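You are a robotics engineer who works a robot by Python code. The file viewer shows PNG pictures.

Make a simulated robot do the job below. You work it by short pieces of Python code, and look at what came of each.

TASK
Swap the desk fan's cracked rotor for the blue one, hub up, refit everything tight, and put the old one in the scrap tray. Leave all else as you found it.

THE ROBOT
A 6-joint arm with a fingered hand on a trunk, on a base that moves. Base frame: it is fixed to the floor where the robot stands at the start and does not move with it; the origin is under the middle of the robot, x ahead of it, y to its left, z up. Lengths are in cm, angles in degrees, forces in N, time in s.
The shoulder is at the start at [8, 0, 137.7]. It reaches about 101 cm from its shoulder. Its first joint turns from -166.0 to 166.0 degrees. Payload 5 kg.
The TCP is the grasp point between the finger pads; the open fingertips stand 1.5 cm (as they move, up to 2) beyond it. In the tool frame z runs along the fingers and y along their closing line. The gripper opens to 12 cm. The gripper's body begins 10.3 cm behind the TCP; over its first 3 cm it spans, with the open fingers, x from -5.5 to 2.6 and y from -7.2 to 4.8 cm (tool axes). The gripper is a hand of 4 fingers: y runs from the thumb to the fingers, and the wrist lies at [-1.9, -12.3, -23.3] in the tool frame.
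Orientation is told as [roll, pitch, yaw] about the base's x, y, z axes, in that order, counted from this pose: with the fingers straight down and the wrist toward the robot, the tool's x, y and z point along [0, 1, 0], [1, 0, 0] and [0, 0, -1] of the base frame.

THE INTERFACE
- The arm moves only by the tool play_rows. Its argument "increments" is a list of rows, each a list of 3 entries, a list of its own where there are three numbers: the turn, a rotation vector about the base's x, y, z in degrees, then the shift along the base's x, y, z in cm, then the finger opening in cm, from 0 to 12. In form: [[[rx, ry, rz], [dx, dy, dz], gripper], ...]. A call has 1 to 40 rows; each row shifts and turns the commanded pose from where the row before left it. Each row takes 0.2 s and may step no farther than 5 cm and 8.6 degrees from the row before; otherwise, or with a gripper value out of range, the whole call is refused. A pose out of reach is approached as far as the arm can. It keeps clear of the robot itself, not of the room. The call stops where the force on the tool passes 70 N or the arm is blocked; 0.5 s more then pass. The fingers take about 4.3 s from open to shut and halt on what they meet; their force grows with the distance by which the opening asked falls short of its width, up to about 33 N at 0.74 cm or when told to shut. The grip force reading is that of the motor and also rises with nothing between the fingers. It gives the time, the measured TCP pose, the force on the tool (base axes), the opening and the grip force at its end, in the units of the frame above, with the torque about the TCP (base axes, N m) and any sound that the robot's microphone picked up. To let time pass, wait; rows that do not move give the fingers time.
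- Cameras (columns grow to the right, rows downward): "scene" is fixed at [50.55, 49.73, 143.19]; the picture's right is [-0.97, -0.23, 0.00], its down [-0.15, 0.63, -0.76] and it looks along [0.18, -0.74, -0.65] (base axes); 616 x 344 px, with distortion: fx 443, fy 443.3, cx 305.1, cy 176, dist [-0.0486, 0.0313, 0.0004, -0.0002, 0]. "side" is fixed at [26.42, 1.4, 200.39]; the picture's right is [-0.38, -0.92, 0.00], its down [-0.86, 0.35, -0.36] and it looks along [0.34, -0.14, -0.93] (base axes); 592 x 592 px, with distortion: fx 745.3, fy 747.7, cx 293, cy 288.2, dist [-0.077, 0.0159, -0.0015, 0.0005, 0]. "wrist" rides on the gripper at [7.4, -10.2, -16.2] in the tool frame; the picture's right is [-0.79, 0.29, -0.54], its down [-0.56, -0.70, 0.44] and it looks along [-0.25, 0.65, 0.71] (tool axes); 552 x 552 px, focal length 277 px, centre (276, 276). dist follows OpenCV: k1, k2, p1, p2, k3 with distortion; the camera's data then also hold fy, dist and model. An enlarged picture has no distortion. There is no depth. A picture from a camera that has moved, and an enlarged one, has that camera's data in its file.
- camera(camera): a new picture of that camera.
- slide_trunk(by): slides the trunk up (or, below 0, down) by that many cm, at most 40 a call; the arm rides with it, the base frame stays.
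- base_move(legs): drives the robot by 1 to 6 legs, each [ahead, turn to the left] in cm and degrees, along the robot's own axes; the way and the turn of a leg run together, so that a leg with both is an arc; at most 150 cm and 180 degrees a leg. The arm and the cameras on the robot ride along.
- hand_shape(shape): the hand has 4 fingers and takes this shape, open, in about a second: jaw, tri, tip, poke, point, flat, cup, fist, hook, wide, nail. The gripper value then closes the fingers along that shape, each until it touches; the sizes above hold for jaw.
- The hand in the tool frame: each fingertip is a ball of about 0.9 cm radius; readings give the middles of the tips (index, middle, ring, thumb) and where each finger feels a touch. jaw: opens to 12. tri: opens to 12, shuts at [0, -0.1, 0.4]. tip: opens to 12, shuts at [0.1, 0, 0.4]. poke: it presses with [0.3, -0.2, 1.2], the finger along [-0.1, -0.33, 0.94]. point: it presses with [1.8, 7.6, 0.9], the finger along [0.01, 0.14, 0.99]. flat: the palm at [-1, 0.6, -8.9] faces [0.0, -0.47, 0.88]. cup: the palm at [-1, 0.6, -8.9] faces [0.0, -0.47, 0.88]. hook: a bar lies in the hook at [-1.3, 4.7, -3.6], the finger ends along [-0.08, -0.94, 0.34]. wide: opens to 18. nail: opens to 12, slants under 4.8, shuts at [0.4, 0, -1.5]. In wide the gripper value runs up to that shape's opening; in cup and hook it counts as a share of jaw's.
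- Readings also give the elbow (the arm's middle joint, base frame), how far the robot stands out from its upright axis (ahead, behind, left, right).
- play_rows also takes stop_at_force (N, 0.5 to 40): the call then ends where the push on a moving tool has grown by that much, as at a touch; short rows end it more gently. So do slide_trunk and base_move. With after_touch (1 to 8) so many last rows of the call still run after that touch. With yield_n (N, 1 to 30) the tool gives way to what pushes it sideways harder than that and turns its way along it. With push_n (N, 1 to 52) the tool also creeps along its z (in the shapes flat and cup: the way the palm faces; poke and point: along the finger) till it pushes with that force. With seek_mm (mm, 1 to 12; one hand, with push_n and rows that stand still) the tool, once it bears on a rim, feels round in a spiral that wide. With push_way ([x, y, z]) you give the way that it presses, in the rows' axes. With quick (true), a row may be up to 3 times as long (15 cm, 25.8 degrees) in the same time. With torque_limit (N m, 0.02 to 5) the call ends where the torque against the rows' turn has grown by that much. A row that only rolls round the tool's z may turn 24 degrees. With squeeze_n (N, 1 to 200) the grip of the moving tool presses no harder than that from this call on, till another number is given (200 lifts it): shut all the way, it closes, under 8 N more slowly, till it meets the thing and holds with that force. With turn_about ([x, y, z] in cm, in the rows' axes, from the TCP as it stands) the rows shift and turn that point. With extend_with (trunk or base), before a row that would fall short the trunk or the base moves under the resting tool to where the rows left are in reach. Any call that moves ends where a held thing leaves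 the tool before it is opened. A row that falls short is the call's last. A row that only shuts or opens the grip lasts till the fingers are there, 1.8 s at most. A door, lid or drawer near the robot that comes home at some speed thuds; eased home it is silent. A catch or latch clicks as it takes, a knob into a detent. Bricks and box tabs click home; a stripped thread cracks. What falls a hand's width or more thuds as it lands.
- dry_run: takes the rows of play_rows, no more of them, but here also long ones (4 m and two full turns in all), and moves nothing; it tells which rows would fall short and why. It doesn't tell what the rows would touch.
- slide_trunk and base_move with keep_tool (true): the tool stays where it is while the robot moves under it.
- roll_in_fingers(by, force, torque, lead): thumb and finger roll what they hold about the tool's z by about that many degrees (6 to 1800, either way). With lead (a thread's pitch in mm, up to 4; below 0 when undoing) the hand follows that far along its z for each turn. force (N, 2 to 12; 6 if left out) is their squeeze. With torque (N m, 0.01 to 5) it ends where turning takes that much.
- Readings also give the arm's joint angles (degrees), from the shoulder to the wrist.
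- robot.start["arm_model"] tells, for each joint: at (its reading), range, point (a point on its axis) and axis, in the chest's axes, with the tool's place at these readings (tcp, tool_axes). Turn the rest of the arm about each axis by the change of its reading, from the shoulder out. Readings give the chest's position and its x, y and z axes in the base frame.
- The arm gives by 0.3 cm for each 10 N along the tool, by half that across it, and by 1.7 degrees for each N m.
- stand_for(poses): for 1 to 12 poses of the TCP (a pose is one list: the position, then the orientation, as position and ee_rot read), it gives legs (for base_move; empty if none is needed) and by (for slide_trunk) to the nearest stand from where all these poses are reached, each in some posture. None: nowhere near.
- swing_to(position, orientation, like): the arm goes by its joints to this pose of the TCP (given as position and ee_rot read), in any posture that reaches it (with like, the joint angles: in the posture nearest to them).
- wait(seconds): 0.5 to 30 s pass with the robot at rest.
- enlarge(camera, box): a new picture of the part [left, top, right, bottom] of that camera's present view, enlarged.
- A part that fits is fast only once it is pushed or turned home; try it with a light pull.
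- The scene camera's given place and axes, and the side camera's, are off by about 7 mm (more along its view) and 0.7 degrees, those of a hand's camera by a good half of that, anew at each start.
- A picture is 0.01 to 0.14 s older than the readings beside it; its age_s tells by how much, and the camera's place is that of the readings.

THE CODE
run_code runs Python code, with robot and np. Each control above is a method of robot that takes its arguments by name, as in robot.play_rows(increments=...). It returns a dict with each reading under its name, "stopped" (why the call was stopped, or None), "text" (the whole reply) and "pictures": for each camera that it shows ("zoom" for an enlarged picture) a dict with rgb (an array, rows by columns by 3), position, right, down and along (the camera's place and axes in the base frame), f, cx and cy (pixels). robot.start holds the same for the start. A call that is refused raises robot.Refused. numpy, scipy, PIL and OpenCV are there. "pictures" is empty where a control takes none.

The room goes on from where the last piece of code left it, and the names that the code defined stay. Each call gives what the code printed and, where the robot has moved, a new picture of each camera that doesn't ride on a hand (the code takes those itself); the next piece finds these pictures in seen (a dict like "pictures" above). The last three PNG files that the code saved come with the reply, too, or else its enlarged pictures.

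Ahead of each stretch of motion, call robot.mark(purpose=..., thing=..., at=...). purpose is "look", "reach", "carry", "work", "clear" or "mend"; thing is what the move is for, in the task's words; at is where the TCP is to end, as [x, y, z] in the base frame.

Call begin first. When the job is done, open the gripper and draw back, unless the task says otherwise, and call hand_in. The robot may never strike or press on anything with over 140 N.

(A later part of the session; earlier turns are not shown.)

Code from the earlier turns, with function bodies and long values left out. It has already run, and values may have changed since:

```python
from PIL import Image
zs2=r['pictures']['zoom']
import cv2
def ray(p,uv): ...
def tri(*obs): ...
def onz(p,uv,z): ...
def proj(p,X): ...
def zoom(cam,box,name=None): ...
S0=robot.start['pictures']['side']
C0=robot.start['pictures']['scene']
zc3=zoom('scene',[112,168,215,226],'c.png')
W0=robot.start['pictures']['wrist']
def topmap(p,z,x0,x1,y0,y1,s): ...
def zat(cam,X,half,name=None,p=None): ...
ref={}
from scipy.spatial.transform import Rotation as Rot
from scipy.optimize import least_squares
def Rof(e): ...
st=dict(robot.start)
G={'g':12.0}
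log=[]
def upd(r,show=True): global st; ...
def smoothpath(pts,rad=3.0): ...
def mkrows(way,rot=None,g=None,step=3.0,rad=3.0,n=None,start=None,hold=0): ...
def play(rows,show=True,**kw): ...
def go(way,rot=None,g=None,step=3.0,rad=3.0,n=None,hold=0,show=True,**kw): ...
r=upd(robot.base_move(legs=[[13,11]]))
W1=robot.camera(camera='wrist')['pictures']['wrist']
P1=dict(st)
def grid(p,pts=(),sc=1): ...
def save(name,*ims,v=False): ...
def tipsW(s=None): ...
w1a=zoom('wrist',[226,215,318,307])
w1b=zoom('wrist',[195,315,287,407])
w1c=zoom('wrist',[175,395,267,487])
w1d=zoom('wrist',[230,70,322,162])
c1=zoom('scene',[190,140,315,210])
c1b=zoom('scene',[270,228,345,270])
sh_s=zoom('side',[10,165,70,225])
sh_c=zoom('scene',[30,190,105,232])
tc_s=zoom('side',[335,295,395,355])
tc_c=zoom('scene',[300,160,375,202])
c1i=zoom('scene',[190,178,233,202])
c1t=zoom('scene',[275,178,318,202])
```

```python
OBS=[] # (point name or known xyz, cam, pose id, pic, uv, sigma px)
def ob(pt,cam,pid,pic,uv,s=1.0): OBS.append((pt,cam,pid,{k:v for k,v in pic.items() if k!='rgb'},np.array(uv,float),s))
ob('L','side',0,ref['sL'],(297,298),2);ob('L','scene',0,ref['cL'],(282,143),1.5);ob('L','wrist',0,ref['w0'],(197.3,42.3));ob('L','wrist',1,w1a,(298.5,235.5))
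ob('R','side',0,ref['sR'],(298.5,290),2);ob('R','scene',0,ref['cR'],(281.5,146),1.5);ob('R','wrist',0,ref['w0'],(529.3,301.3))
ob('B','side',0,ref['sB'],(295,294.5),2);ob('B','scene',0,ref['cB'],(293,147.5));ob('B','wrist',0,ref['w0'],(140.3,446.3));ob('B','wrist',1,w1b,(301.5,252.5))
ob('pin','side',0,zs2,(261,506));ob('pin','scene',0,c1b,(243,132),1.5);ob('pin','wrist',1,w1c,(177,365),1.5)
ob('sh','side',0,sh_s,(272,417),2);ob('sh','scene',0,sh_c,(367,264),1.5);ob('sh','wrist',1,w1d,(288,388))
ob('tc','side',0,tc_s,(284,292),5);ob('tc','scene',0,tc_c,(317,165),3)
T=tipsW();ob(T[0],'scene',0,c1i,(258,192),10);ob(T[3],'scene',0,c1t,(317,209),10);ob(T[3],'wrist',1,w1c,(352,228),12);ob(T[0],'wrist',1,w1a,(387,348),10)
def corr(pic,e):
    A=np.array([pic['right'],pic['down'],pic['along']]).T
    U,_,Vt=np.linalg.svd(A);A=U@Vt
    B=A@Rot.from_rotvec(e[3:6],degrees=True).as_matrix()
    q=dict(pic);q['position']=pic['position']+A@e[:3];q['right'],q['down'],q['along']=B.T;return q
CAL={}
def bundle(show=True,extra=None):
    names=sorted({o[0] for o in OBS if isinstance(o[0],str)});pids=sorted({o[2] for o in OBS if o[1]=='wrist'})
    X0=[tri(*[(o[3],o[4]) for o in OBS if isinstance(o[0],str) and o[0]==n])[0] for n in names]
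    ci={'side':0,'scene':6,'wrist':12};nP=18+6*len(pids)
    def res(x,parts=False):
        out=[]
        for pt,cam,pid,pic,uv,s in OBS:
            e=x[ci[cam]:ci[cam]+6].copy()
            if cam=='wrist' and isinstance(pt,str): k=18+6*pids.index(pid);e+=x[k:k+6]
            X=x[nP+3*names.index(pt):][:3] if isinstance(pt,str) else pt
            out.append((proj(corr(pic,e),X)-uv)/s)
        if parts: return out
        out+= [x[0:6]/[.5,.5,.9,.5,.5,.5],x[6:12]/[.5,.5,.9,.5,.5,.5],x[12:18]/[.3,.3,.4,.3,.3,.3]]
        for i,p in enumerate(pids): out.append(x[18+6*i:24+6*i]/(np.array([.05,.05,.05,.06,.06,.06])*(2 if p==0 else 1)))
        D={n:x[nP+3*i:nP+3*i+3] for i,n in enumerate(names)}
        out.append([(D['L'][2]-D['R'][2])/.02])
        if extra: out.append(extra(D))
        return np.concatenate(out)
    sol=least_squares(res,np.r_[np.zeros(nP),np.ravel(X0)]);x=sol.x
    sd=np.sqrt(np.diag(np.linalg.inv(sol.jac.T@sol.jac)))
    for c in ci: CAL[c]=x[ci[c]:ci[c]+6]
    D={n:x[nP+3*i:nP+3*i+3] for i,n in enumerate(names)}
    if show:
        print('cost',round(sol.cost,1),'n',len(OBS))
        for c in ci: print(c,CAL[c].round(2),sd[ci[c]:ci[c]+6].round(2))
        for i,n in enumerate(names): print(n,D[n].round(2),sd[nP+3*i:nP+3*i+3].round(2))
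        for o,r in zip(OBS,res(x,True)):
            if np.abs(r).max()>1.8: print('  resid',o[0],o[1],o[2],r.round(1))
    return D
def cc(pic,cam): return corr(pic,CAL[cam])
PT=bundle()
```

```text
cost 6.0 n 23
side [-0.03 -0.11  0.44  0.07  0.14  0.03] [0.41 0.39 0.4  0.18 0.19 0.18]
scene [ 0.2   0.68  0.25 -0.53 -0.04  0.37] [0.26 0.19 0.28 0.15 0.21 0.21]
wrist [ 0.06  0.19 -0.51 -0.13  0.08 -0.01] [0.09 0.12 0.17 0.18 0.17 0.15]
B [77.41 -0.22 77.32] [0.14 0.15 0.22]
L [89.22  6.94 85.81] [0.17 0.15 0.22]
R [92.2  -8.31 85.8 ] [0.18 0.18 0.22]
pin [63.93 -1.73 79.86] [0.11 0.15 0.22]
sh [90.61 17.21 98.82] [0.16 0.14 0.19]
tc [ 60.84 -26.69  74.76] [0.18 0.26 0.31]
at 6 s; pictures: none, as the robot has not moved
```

```python
YAW=[0,0,11]
robot.mark(purpose='reach',thing="fan guard's left thumb nut",at=[89.2,6.9,85.7])
go([[87,6.7,94],[89.2,6.94,89.2]],rot=YAW,g=4.0,rad=5,n=13,hold=2)
def wz(X,half=46):
    p=robot.camera(camera='wrist')['pictures']['wrist'];return zat('wrist',X,half,p=cc(p,'wrist'))
def cz(X,half=29): return zat('scene',X,half,p=cc(C0,'scene'))
def sz(X,half=40): return zat('side',X,half,p=cc(S0,'side'))
W2=robot.camera(camera='wrist')['pictures']['wrist'];P2=dict(st)
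w2a=wz(PT['L']+[0,0,1.5]);w2b=wz(PT['B']);w2c=wz(PT['sh']);c2=cz(PT['L']+[0,0,2],22)
save('a.png',grid(cc(w2a,'wrist'),[PT['L'],*tipsW()]),grid(cc(w2b,'wrist'),[PT['B']]))
save('b.png',grid(cc(w2c,'wrist'),[PT['sh']]),grid(W2))
save('c.png',grid(cc(c2,'scene'),[PT['L'],*tipsW()]))
```

```text
t: 8.6
position: [89.39, 6.92, 89.21]
ee_rot: [-0.1, 0.0, 11.0]
ft_force: [-0.9, 0.2, -0.2]
mean force: [0.04, -0.35, -0.51]
wrist_torque: [0.0, -0.03, -0.03]
width: 4.14
grasp_force: 0.1
shape: tip
fingertips: [[-0.02, 2.81, 0.44], [-1.14, -0.41, -5.46], [-3.29, -0.8, -6.42], [-0.03, -2.97, 0.36]]
joint angles: [10.9, 30.6, 0.0, 79.3, 6.8, -73.5, -10.7]
joints allow a turn about the tool's z of: [100.0, -70.0]
at 9 s; pictures: scene, side, a.png, b.png, c.png
```

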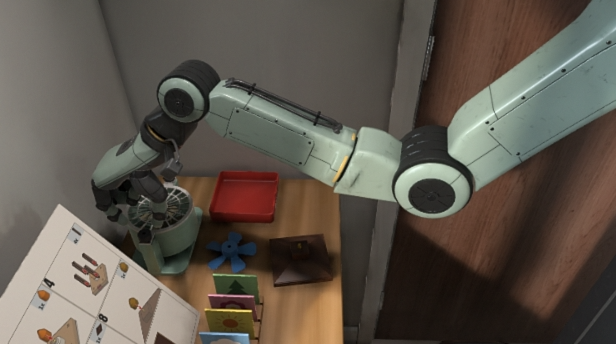

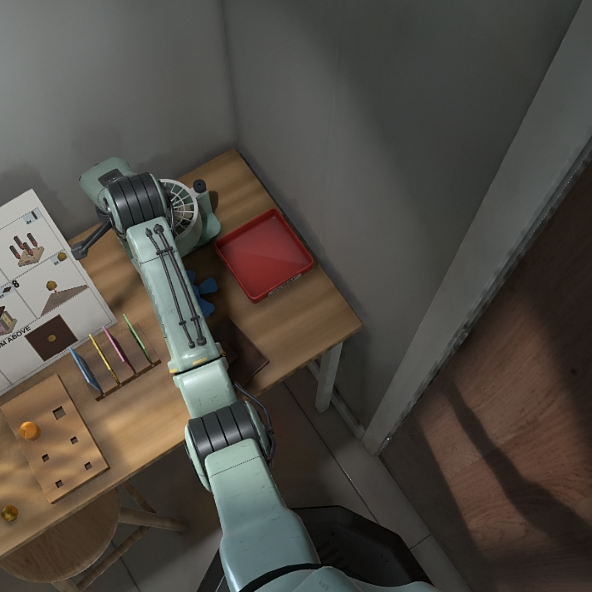

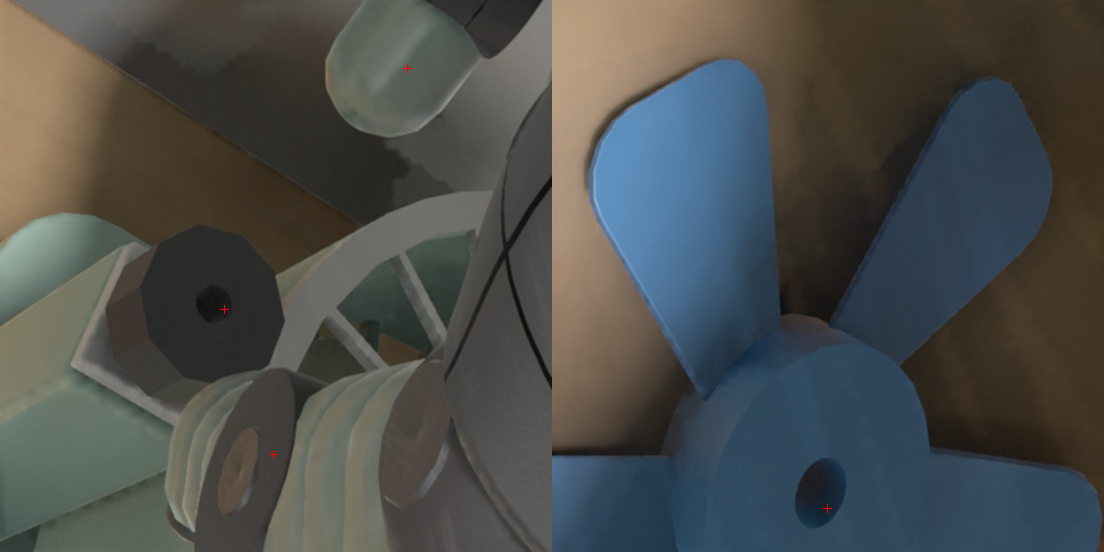

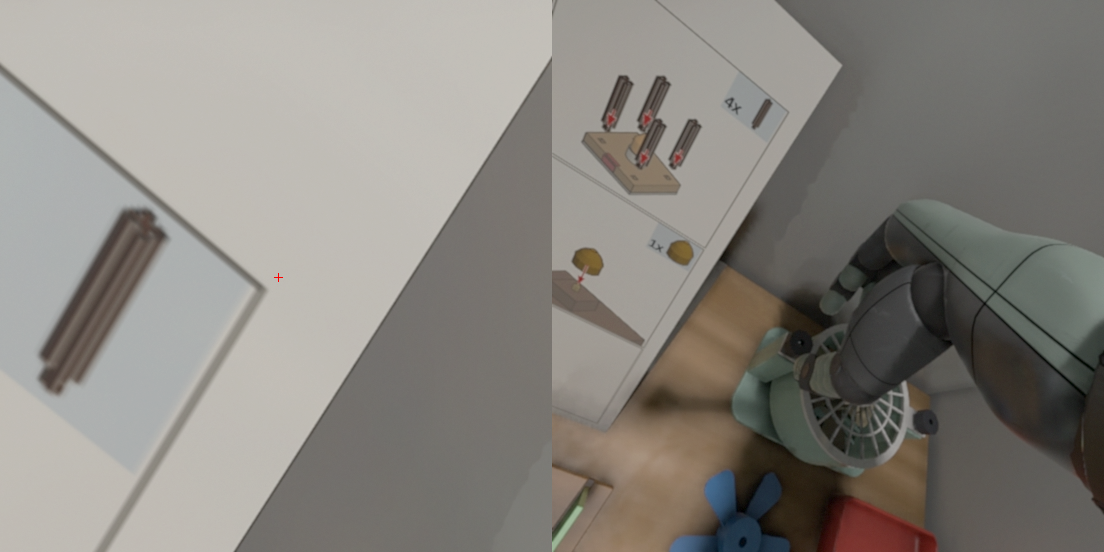

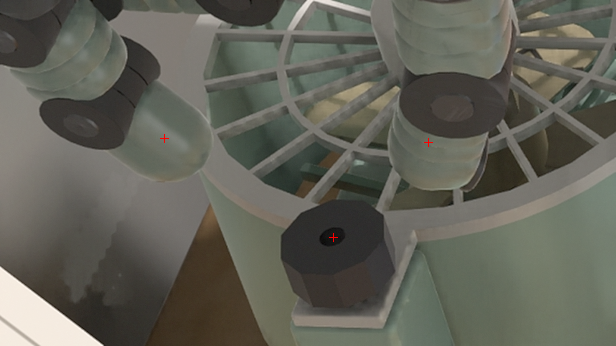

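```python
w2d=wz(PT['R'])
def dark_center(pic,uv,r,frac=0.5):
    g=cv2.GaussianBlur(pic['rgb'].astype(float).mean(2),(0,0),1.0)
    u,v=int(uv[0]),int(uv[1]);sub=g[v-r:v+r+1,u-r:u+r+1]
    border=np.median(np.r_[sub[0],sub[-1],sub[:,0],sub[:,-1]]);m=sub<border-frac*(border-sub.min())
    c=max(cv2.findContours(m.astype(np.uint8),0,1)[0],key=cv2.contourArea);e=cv2.fitEllipse(cv2.convexHull(c))
    return np.array(e[0])+[u-r,v-r],e[1]
print(dark_center(w2a,(213,304),28,0.3))
save('a.png',cv2.resize(grid(cc(w2d,'wrist'),[PT['R']])[138:414,138:414],None,fx=3,fy=3,interpolation=cv2.INTER_CUBIC))
save('b.png',cv2.resize(grid(w2a)[200:440,60:300],None,fx=4,fy=4,interpolation=cv2.INTER_CUBIC))
```

```text
(array([213.48536682, 303.8737278 ]), (35.65161895751953, 37.34788513183594))
at 9 s; pictures: a.png, b.png
```

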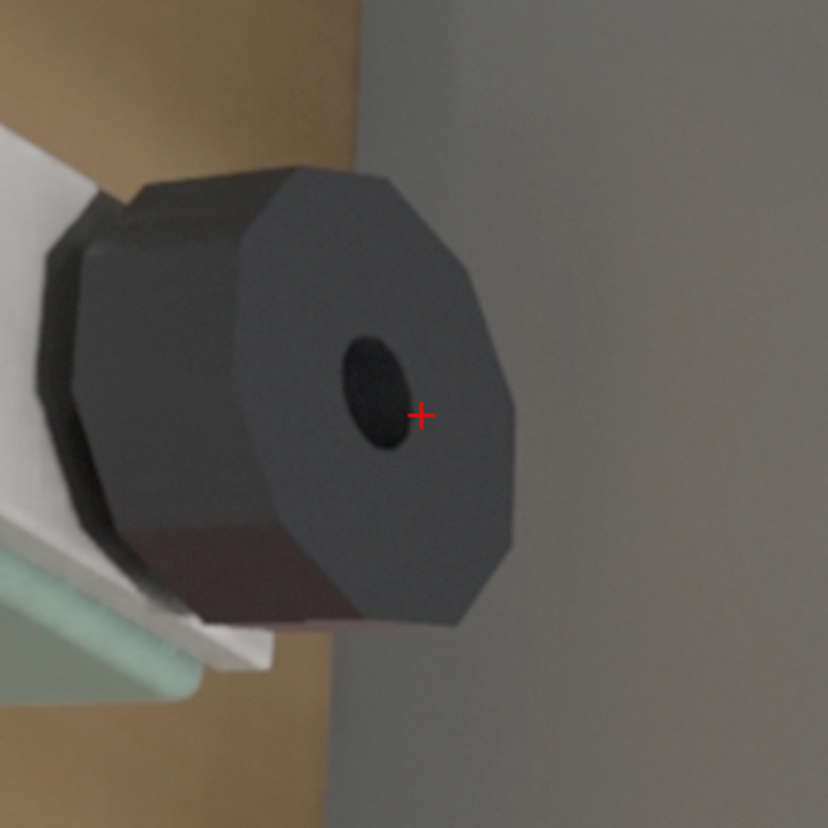

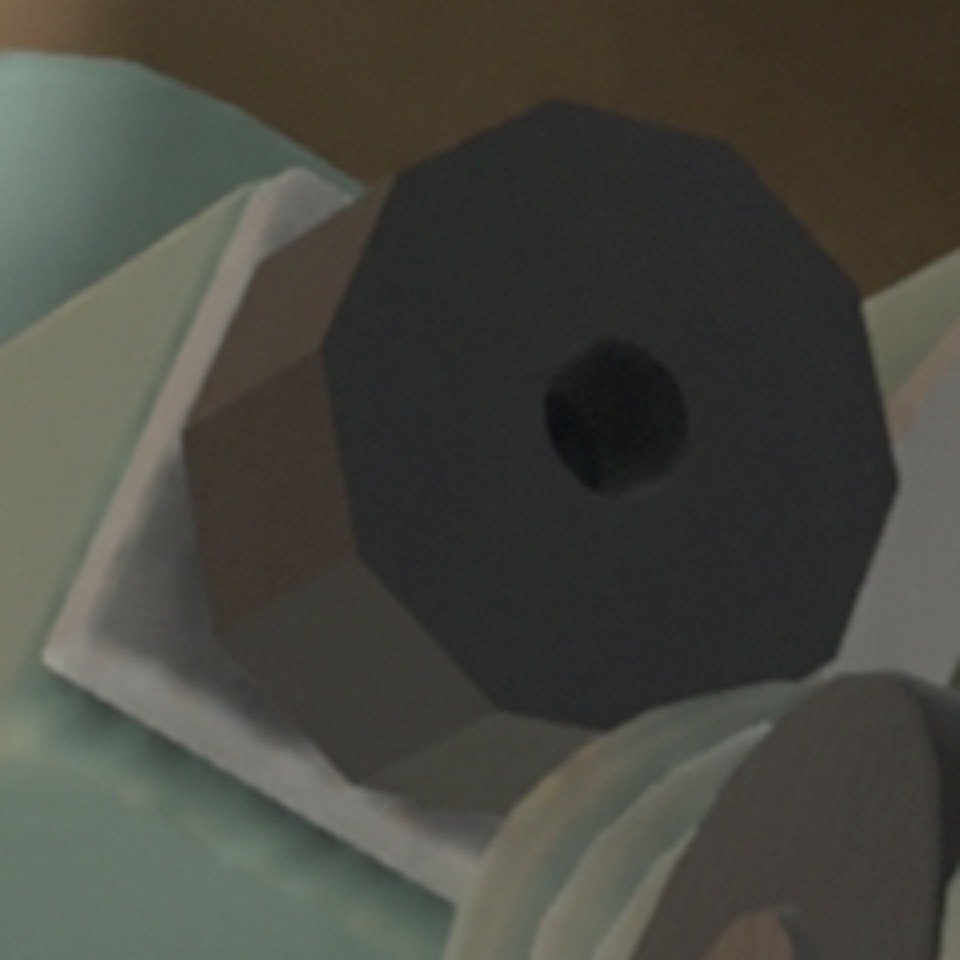

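```python
ob('L','wrist',2,w2a,(213.6,304));ob('B','wrist',2,w2b,(268,492.5));ob('sh','wrist',2,w2c,(264,288),2);ob('R','wrist',2,w2d,(138+377/3-.3,138+392/3-.3))
T=tipsW();ob(T[0],'wrist',2,w2a,(390,72),4);ob(T[0],'scene',0,c2,(166,138),4);ob(T[3],'scene',0,c2,(436,146),6)
# ear corners (top face of the guard)
ob('eL1','wrist',2,w2a,(60+45/4,200+655/4),1.5);ob('eL1','side',0,ref['sL'],(293,458),3);ob('eL1','scene',0,ref['cL'],(349,254),2);ob('eL1','wrist',0,ref['w0'],(154,72),1.5)
ob('eL2','wrist',2,w2a,(60+295/4,200+168/4),1.5);ob('eL2','scene',0,ref['cL'],(227,251),2)
ob('K','side',0,ref['sG'],(295,274),6);ob('K','scene',0,zc3,(275,209),3);ob('K','wrist',0,ref['w0'],(369,186),3)
PT=bundle()
p=cc(w2a,'wrist');zt=PT['L'][2]
V=[(551,98),(727,142),(861,293),(899,485),(836,661),(497,710),(357,552),(322,350),(396,176)]
Vw=np.array([onz(p,(60+u/4,200+v/4),zt) for u,v in V]);c=onz(p,(213.6,304),zt);print(c,np.linalg.norm(Vw-c,axis=1).round(2),np.degrees(np.arctan2(*(Vw-c)[:,1::-1].T)).round())
for h in (1.0,1.1,1.2,1.3): print(h,(proj(p,Vw[7]-[0,0,h])-[60,200])*4)
```

```text
cost 21.6 n 39
side [ 0.18 -0.45  0.11 -0.05  0.08 -0.07] [0.39 0.37 0.3  0.16 0.17 0.15]
scene [ 0.24  0.61  0.06 -0.54 -0.08  0.34] [0.22 0.18 0.2  0.14 0.17 0.13]
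wrist [ 0.23  0.11 -0.6  -0.22  0.03 -0.05] [0.06 0.07 0.14 0.12 0.11 0.13]
B [77.48 -0.26 77.28] [0.09 0.09 0.13]
K [90.77 -0.71 85.46] [0.14 0.11 0.16]
L [89.32  6.94 85.79] [0.09 0.08 0.13]
R [92.31 -8.35 85.79] [0.1  0.1  0.13]
eL1 [88.07  7.74 84.25] [0.1  0.08 0.13]
eL2 [90.1   8.08 84.25] [0.11 0.08 0.15]
pin [63.96 -1.81 79.8 ] [0.09 0.11 0.17]
sh [90.72 17.21 98.83] [0.1  0.08 0.11]
tc [ 60.88 -26.84  74.69] [0.15 0.19 0.25]
  resid eL1 wrist 2 [ 2.4 -0.5]
  resid eL1 side 0 [-0.3  2.3]
[89.31  6.99 85.79] [1.14 1.15 1.15 1.15 1.16 1.14 1.14 1.12 1.13] [  47.   11.  -26.  -61.  -97. -168.  155.  119.   83.]
1.0 [195.32924979 428.02548738]
1.1 [183.09817219 435.58555596]
1.2 [170.94169761 443.09951217]
1.3 [158.85914556 450.56777663]
at 9 s; pictures: none, as the robot has not moved
```

```python
go([[89.36,6.97,85.75]],rot=YAW,g=3.0,step=1.2,hold=2)
def look(X=None,pts=(),half=46,name='a.png',ch=18):
    X=np.array(st['position'])-[0,0,0.8] if X is None else X
    w=wz(X,half);c=cz(X,ch)
    save(name,grid(cc(w,'wrist'),pts),grid(cc(c,'scene'),pts));return w,c
w3,c3=look(pts=[PT['L'],*tipsW()]);P3=dict(st);print(tipsW().round(2))
```

```text
t: 10.1
position: [89.18, 7.09, 85.66]
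ee_rot: [-0.1, 0.0, 11.0]
ft_force: [-0.2, -0.5, -0.3]
mean force: [-0.01, 0.66, -0.07]
wrist_torque: [-0.04, -0.03, 0.01]
width: 2.99
grasp_force: 0.1
shape: tip
fingertips: [[0.02, 2.33, 0.48], [-1.2, -0.44, -5.49], [-3.29, -0.8, -6.42], [0.04, -2.63, 0.45]]
joint angles: [10.8, 29.2, 0.0, 75.6, 6.9, -68.4, -11.2]
joints allow a turn about the tool's z of: [100.0, -70.0]
[[91.46  7.55 85.18]
 [88.98  5.84 91.15]
 [89.02  3.72 92.09]
 [86.59  6.63 85.21]]
at 10 s; pictures: scene, side, a.png
```

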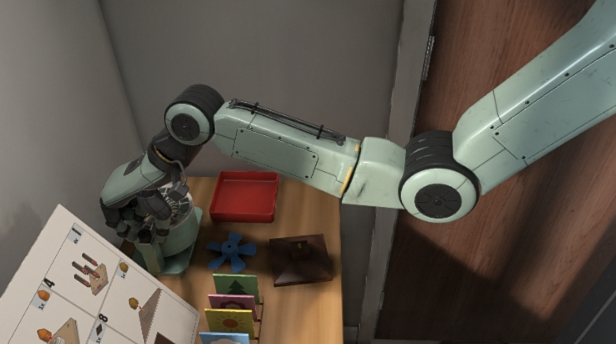

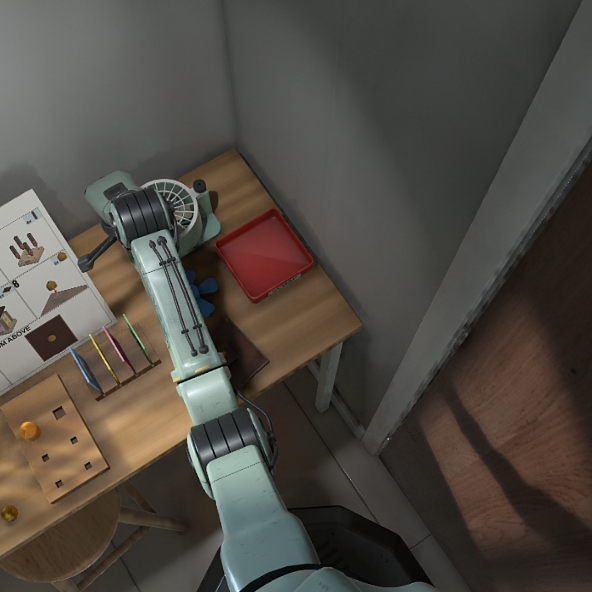

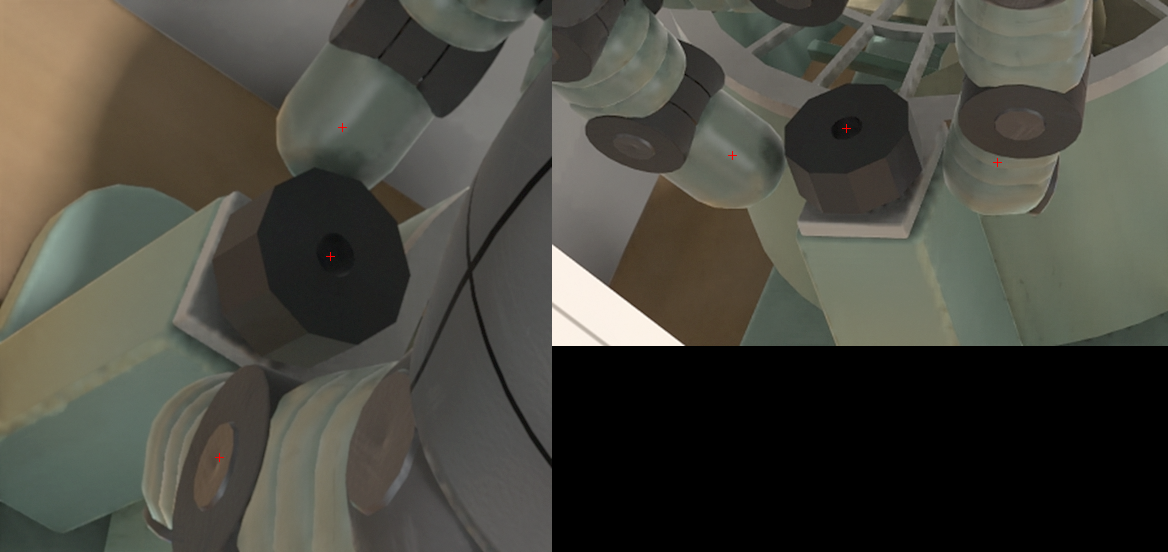

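```python
ob('L','wrist',3,w3,dark_center(w3,(335,255),30,0.3)[0])
def nudge(d,g=None,n=1,hold=0,rv=(0,0,0),show=True,**kw):
    g=G['g'] if g is None else g
    return play([[(np.array(rv)/n).tolist(),(np.array(d,float)/n).tolist(),float(g)]]*n+[[[0,0,0],[0,0,0],float(g)]]*hold,show,**kw)
nudge([0.2,-0.17,0.1],g=0,hold=1,squeeze_n=5)
print(tipsW().round(2))
w4,c4=look(pts=[PT['L'],*tipsW()]);P4=dict(st)
```

```text
t: 11.0
position: [89.39, 6.94, 85.77]
ee_rot: [-0.1, 0.0, 11.0]
ft_force: [1.0, -0.1, 0.7]
wrist_torque: [0.01, 0.03, 0.0]
width: 2.0
grasp_force: 5.5
shape: tip
fingertips: [[0.07, 1.95, 0.44], [-1.21, -0.55, -5.59], [-3.29, -0.8, -6.42], [0.02, -2.07, 0.44]]
touch: [[0.26, 1.11, 0.53], -, -, [0.25, -1.22, 0.39]]
joint angles: [11.1, 29.6, 0.0, 75.2, 7.1, -68.4, -11.5]
joints allow a turn about the tool's z of: [100.0, -70.0]
[[91.29  7.38 85.33]
 [89.08  5.66 91.36]
 [89.23  3.57 92.2 ]
 [87.35  6.56 85.33]]
at 11 s; pictures: scene, side, a.png
```

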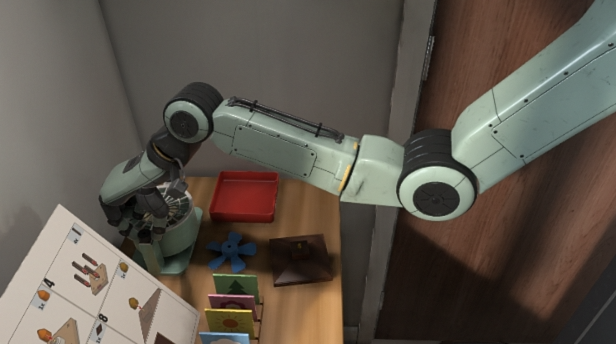

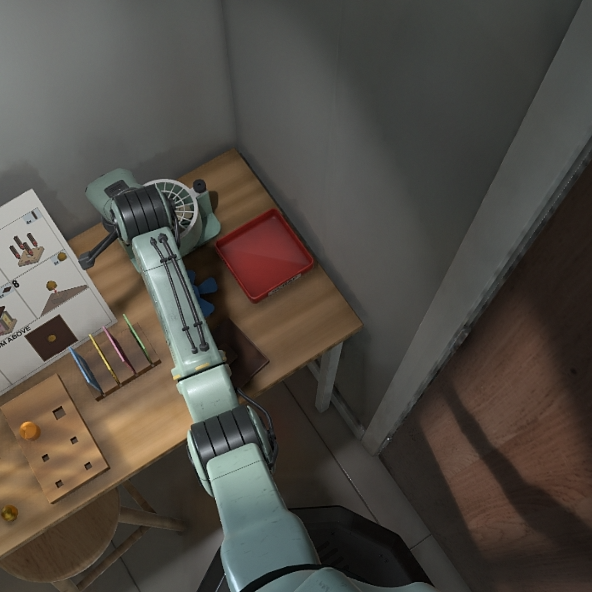

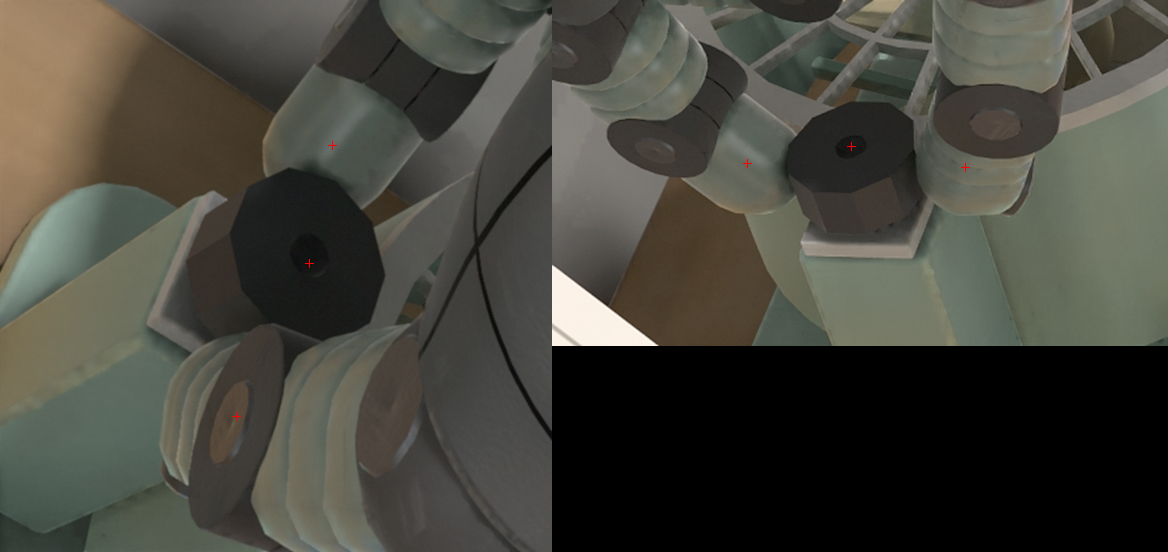

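```python
robot.mark(purpose='work',thing="fan guard's left thumb nut",at=[89.4,6.9,86.6])
r=upd(robot.roll_in_fingers(by=-360,force=8,lead=-1.5))
w5,c5=look(X=np.array(P4['position'])-[0,0,.8],pts=[PT['L'],*tipsW()])
```

```text
t: 62.8
position: [89.12, 7.03, 86.27]
ee_rot: [-0.2, -0.1, 11.1]
ft_force: [-0.1, -0.4, -0.3]
mean force: [-0.13, 0.24, 0.01]
wrist_torque: [-0.01, 0.03, -0.03]
width: 2.67
grasp_force: 0.1
shape: tip
fingertips: [[0.13, 2.3, 0.47], [-1.16, -0.51, -5.82], [-3.21, -0.8, -6.65], [-0.02, -2.38, 0.37]]
joint angles: [10.9, 29.1, 0.0, 76.8, 7.0, -69.4, -11.3]
fingers rolled: -360.0
strokes: 5
at 63 s; pictures: scene, side, a.png
```

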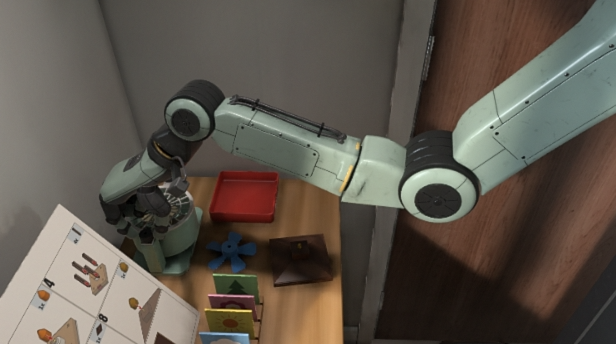

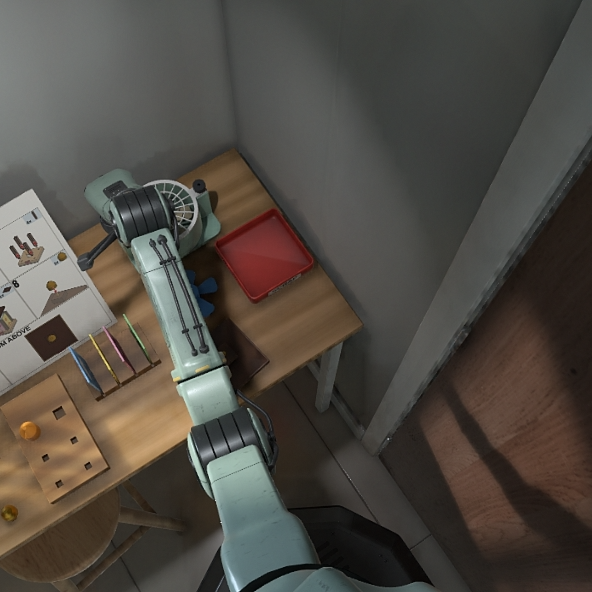

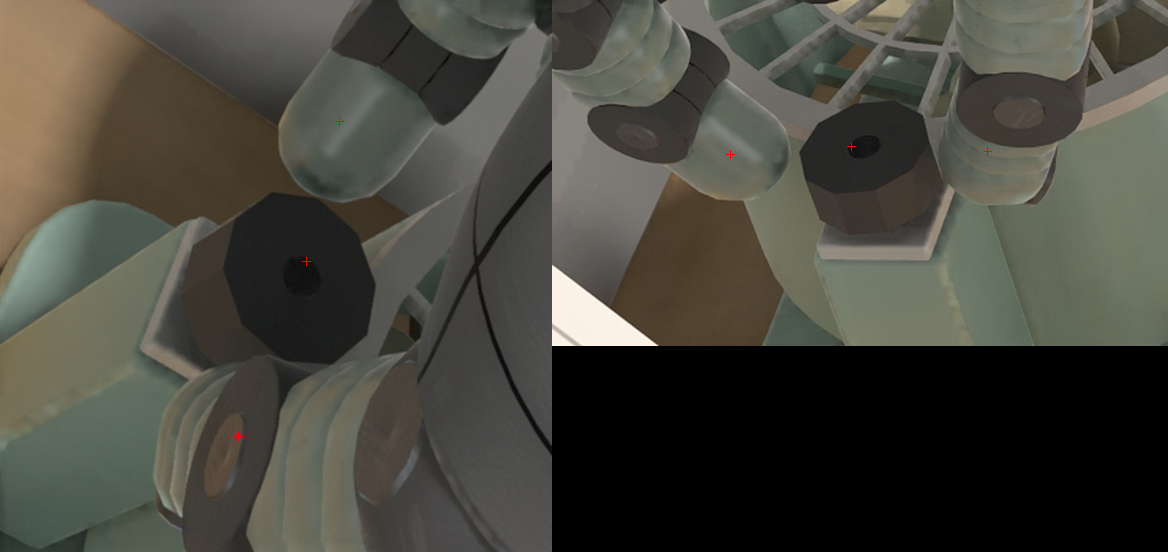

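```python
print(r['text'],r.keys())
cL=zat('scene',(88.26,7.32,87.5),16,p=C0);cR=zat('scene',(91.18,-7.68,87.5),16,p=C0);sR=zat('side',(91.18,-7.68,87.5),20,p=S0)
def crop(im,l,t,r,b,k=3): return cv2.resize(im[t:b,l:r],None,fx=k,fy=k,interpolation=cv2.INTER_CUBIC)
save('a.png',crop(grid(ref['cL']),190,70,420,290),crop(grid(cL),190,70,420,290))
save('b.png',grid(ref['sR']),grid(sR))
for w,c,a,b in ((w4,c4,(309,256),(299,147)),(w5,c5,(301,276),(311,147))):
    a=dark_center(w,a,30,.3)[0];b=dark_center(c,b,22,.3)[0];print(a,b,tri((cc(w,'wrist'),a),(cc(c,'scene'),b)))
print(tri((cc(w4,'wrist'),(147,321)),(cc(c4,'scene'),(361,246))),tri((cc(w5,'wrist'),(140,346)),(cc(c5,'scene'),(378,249))))
```

```text
t: 62.8
position: [89.12, 7.03, 86.27]
ee_rot: [-0.2, -0.1, 11.1]
ft_force: [-0.1, -0.4, -0.3]
mean force: [-0.13, 0.24, 0.01]
wrist_torque: [-0.01, 0.03, -0.03]
width: 2.67
grasp_force: 0.1
shape: tip
fingertips: [[0.13, 2.3, 0.47], [-1.16, -0.51, -5.82], [-3.21, -0.8, -6.65], [-0.02, -2.38, 0.37]]
joint angles: [10.9, 29.1, 0.0, 76.8, 7.0, -69.4, -11.3]
elbow: [43.44, 2.85, 103.96]
trunk travel left (down, up): [-65.6, 18.4]
robot x, y, heading: [12.6, 1.36, 11.1]
stands out: [81.7, 29.6, 33.8, 33.8]
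chest position: [12.43, 1.09, 137.66]
chest axes: [[0.9817, 0.1906, -0.0001], [-0.1906, 0.9817, 0.0], [0.0001, 0.0, 1.0]]
fingers rolled: -360.0
strokes: 5 dict_keys(['stopped', 'text', 't', 'position', 'ee_rot', 'ft_force', 'mean force', 'wrist_torque', 'width', 'grasp_force', 'shape', 'fingertips', 'joint angles', 'elbow', 'trunk travel left (down, up)', 'robot x, y, heading', 'stands out', 'chest position', 'chest axes', 'fingers rolled', 'strokes', 'pictures'])
[308.6912365  253.93175507] [298.38156128 146.27702904] (array([89.24,  7.06, 85.98]), [0.04, 0.04])
[301.29520798 276.2549839 ] [311.85655975 146.36353493] (array([89.08,  6.89, 85.81]), [0.0, 0.0])
(array([87.9 ,  7.92, 84.56]), [0.03, 0.03]) (array([87.68,  7.76, 84.33]), [0.0, 0.0])
at 63 s; pictures: a.png, b.png
```

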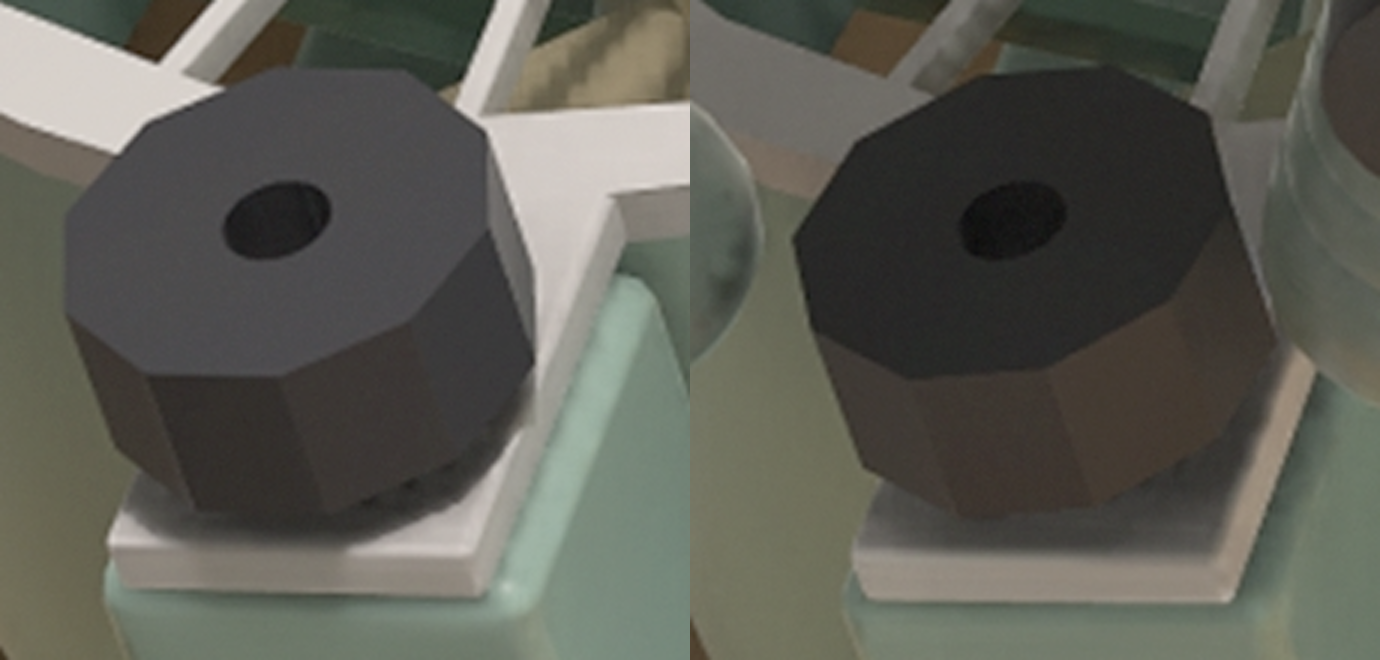

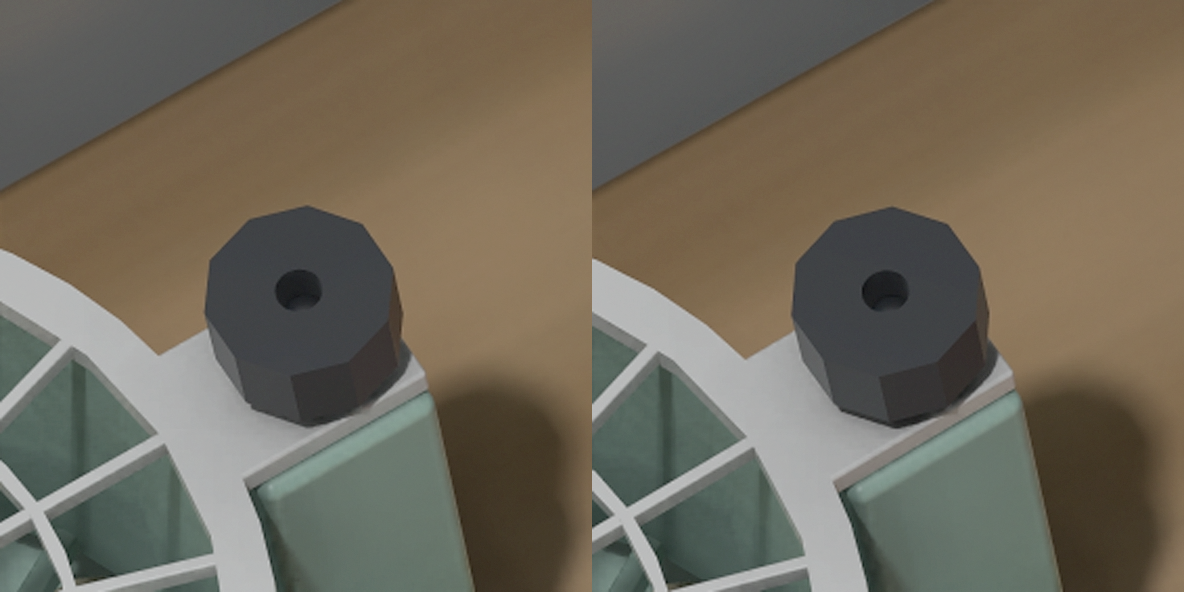

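```python
for l in log: print(l['position'],l['chest position'],l['robot x, y, heading'])
nudge([-0.02,-0.1,-0.5],g=2.7,n=1)
r=upd(robot.roll_in_fingers(by=-720,force=8,lead=-0.8))
w6,c6=look(X=np.array(P4['position'])-[0,0,.8],pts=[PT['L'],*tipsW()])
cL=zat('scene',(88.26,7.32,87.5),16,p=C0)
save('b.png',crop(grid(ref['cL']),190,70,420,290),crop(grid(cL),190,70,420,290))
```

```text
[56.85, -7.15, 98.19] [-0.03, 0.09, 137.77] [0.06, -0.03, 0.0]
[56.8, -7.22, 98.33] [-0.02, 0.07, 137.77] [0.06, -0.03, 0.0]
[69.52, 4.92, 98.18] [12.43, 1.17, 137.67] [12.6, 1.36, 11.1]
[89.39, 6.92, 89.21] [12.42, 1.08, 137.66] [12.6, 1.36, 11.1]
[89.18, 7.09, 85.66] [12.43, 1.09, 137.66] [12.6, 1.36, 11.1]
[89.39, 6.94, 85.77] [12.43, 1.11, 137.66] [12.6, 1.36, 11.1]
[89.12, 7.03, 86.27] [12.43, 1.09, 137.66] [12.6, 1.36, 11.1]
t: 63.4
position: [88.96, 6.98, 85.75]
ee_rot: [-0.2, -0.1, 11.1]
ft_force: [0.0, -0.3, -0.5]
wrist_torque: [0.01, 0.02, 0.02]
width: 2.63
grasp_force: 0.1
shape: tip
fingertips: [[0.13, 2.3, 0.47], [-1.08, -0.29, -5.62], [-3.35, -0.8, -6.63], [-0.02, -2.38, 0.37]]
joint angles: [10.9, 28.9, 0.0, 76.4, 7.0, -68.8, -11.4]
joints allow a turn about the tool's z of: [100.0, -70.0]
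t: 129.8
position: [88.84, 7.19, 86.2]
ee_rot: [-0.5, 0.6, 60.7]
ft_force: [0.9, -0.4, -0.7]
mean force: [-0.43, 0.13, 0.2]
wrist_torque: [0.0, 0.0, -0.02]
width: 2.56
grasp_force: 0.0
shape: tip
fingertips: [[0.11, 2.17, 0.54], [-1.09, -0.37, -6.11], [-3.26, -0.95, -6.64], [-0.01, -2.28, 0.41]]
joint angles: [17.2, 42.3, 0.0, 53.4, 33.2, -80.9, -68.1]
fingers rolled: -530.0
strokes: 6
at 130 s; pictures: scene, side, a.png, b.png
```

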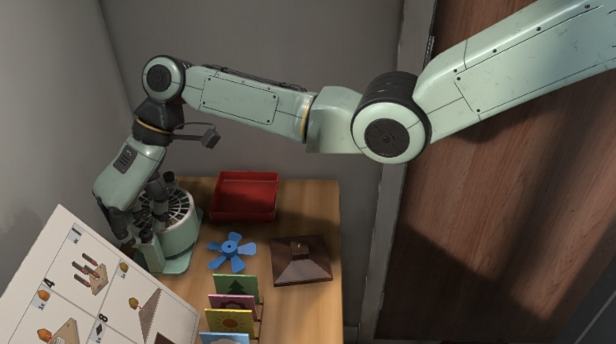

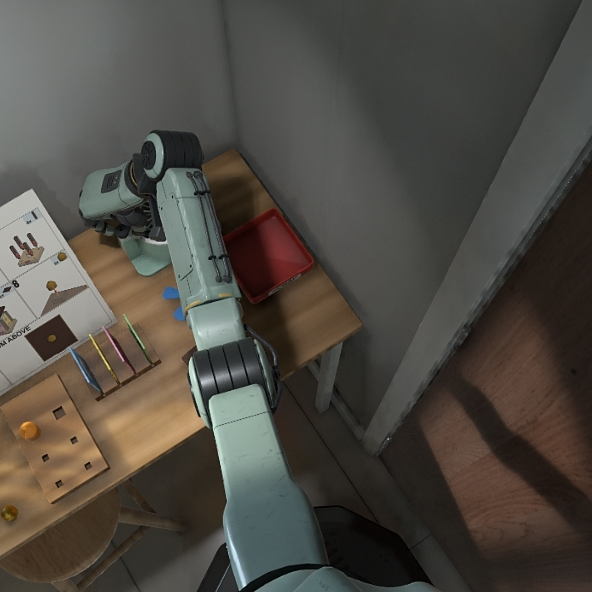

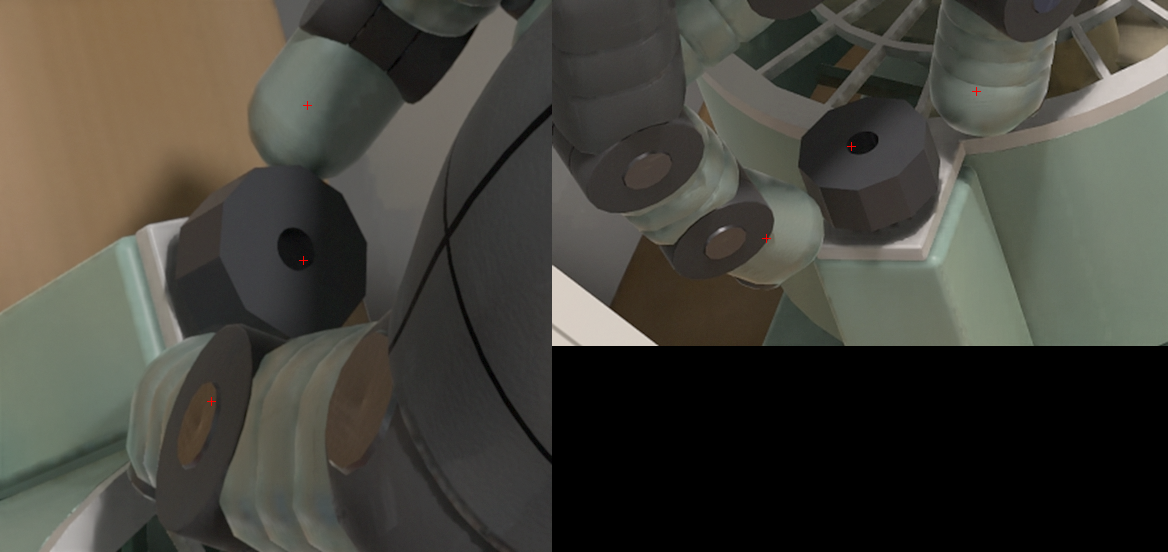

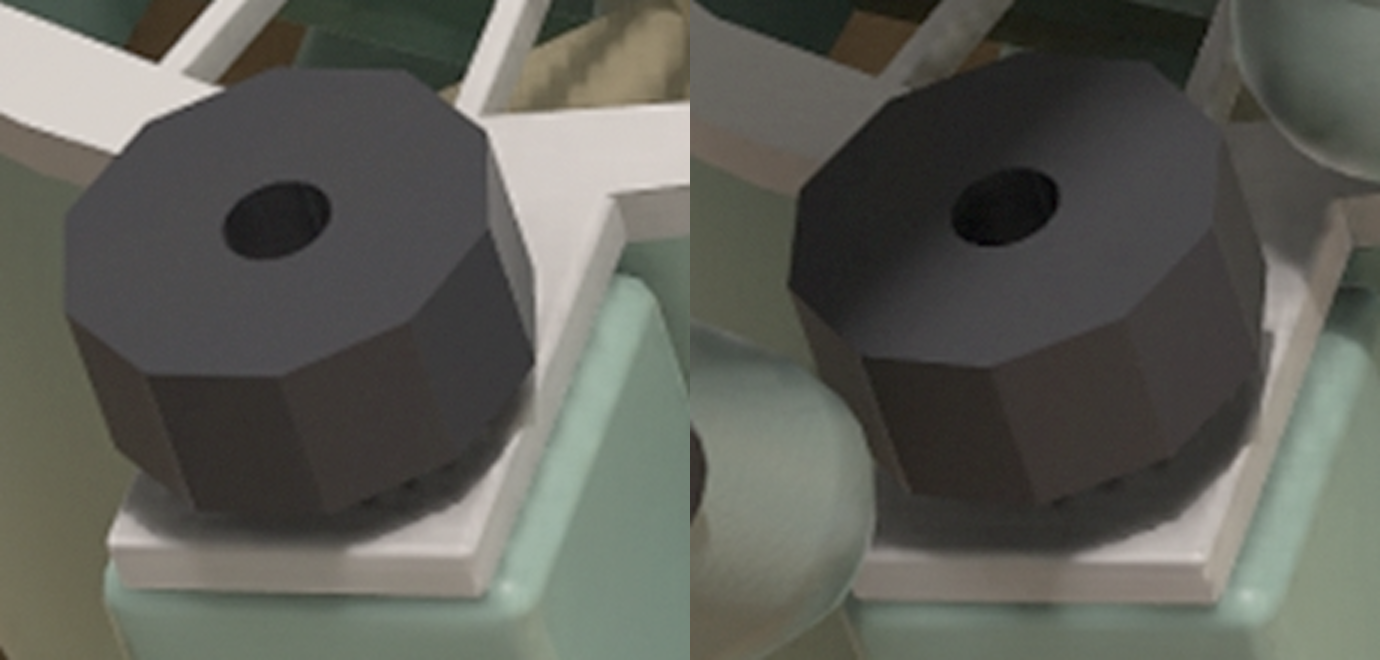

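```python
print(r['stopped'])
# wrist camera in the tool frame (nominal), averaged over poses
As=[];ps=[]
for pic,s in ((W0,robot.start),(W1,P1),(W2,P2),(w3,P3),(w4,P4),(w6,st)):
    Rt=Rof(s['ee_rot']);As.append(Rt.T@np.array([pic['right'],pic['down'],pic['along']]).T);ps.append(Rt.T@(pic['position']-np.array(s['position'])))
At=np.mean(As,0);pt_=np.mean(ps,0);print(pt_,np.std(ps,0))
def tc(pic):
    q=dict(pic);q['position']=pt_;q['right'],q['down'],q['along']=At.T;return cc(q,'wrist')
for w,uv,z in ((w3,(335,255),-.08),(w4,(309,255),0.0),(w5,(301,276),0.4),(w6,(296,249),0.2)):
    a=dark_center(w,uv,30,.3)[0];print(a,onz(tc(w),a,z),onz(tc(w),a,z+.1))
sh2=zoom('side',[10,165,70,225])
full=robot.camera(camera='wrist')['pictures']['wrist']
save('a.png',grid(sh_s),grid(sh2));save('b.png',grid(full),grid(zoom('side',[20,110,260,350])))
```

```text
None
[  7.32762359 -10.09602785 -16.27505143] [0.05183009 0.07667854 0.06101133]
[334.69482422 253.44867897] [-0.29  0.31 -0.08] [-0.33  0.37  0.02]
[309.09005547 257.88246155] [ 0.04 -0.02  0.  ] [-0.01  0.04  0.1 ]
[301.29520798 276.2549839 ] [-0.09  0.02  0.4 ] [-0.14  0.08  0.5 ]
[316.84913635 249.02603149] [-0.58  0.29  0.2 ] [-0.63  0.36  0.3 ]
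at 130 s; pictures: a.png, b.png
```

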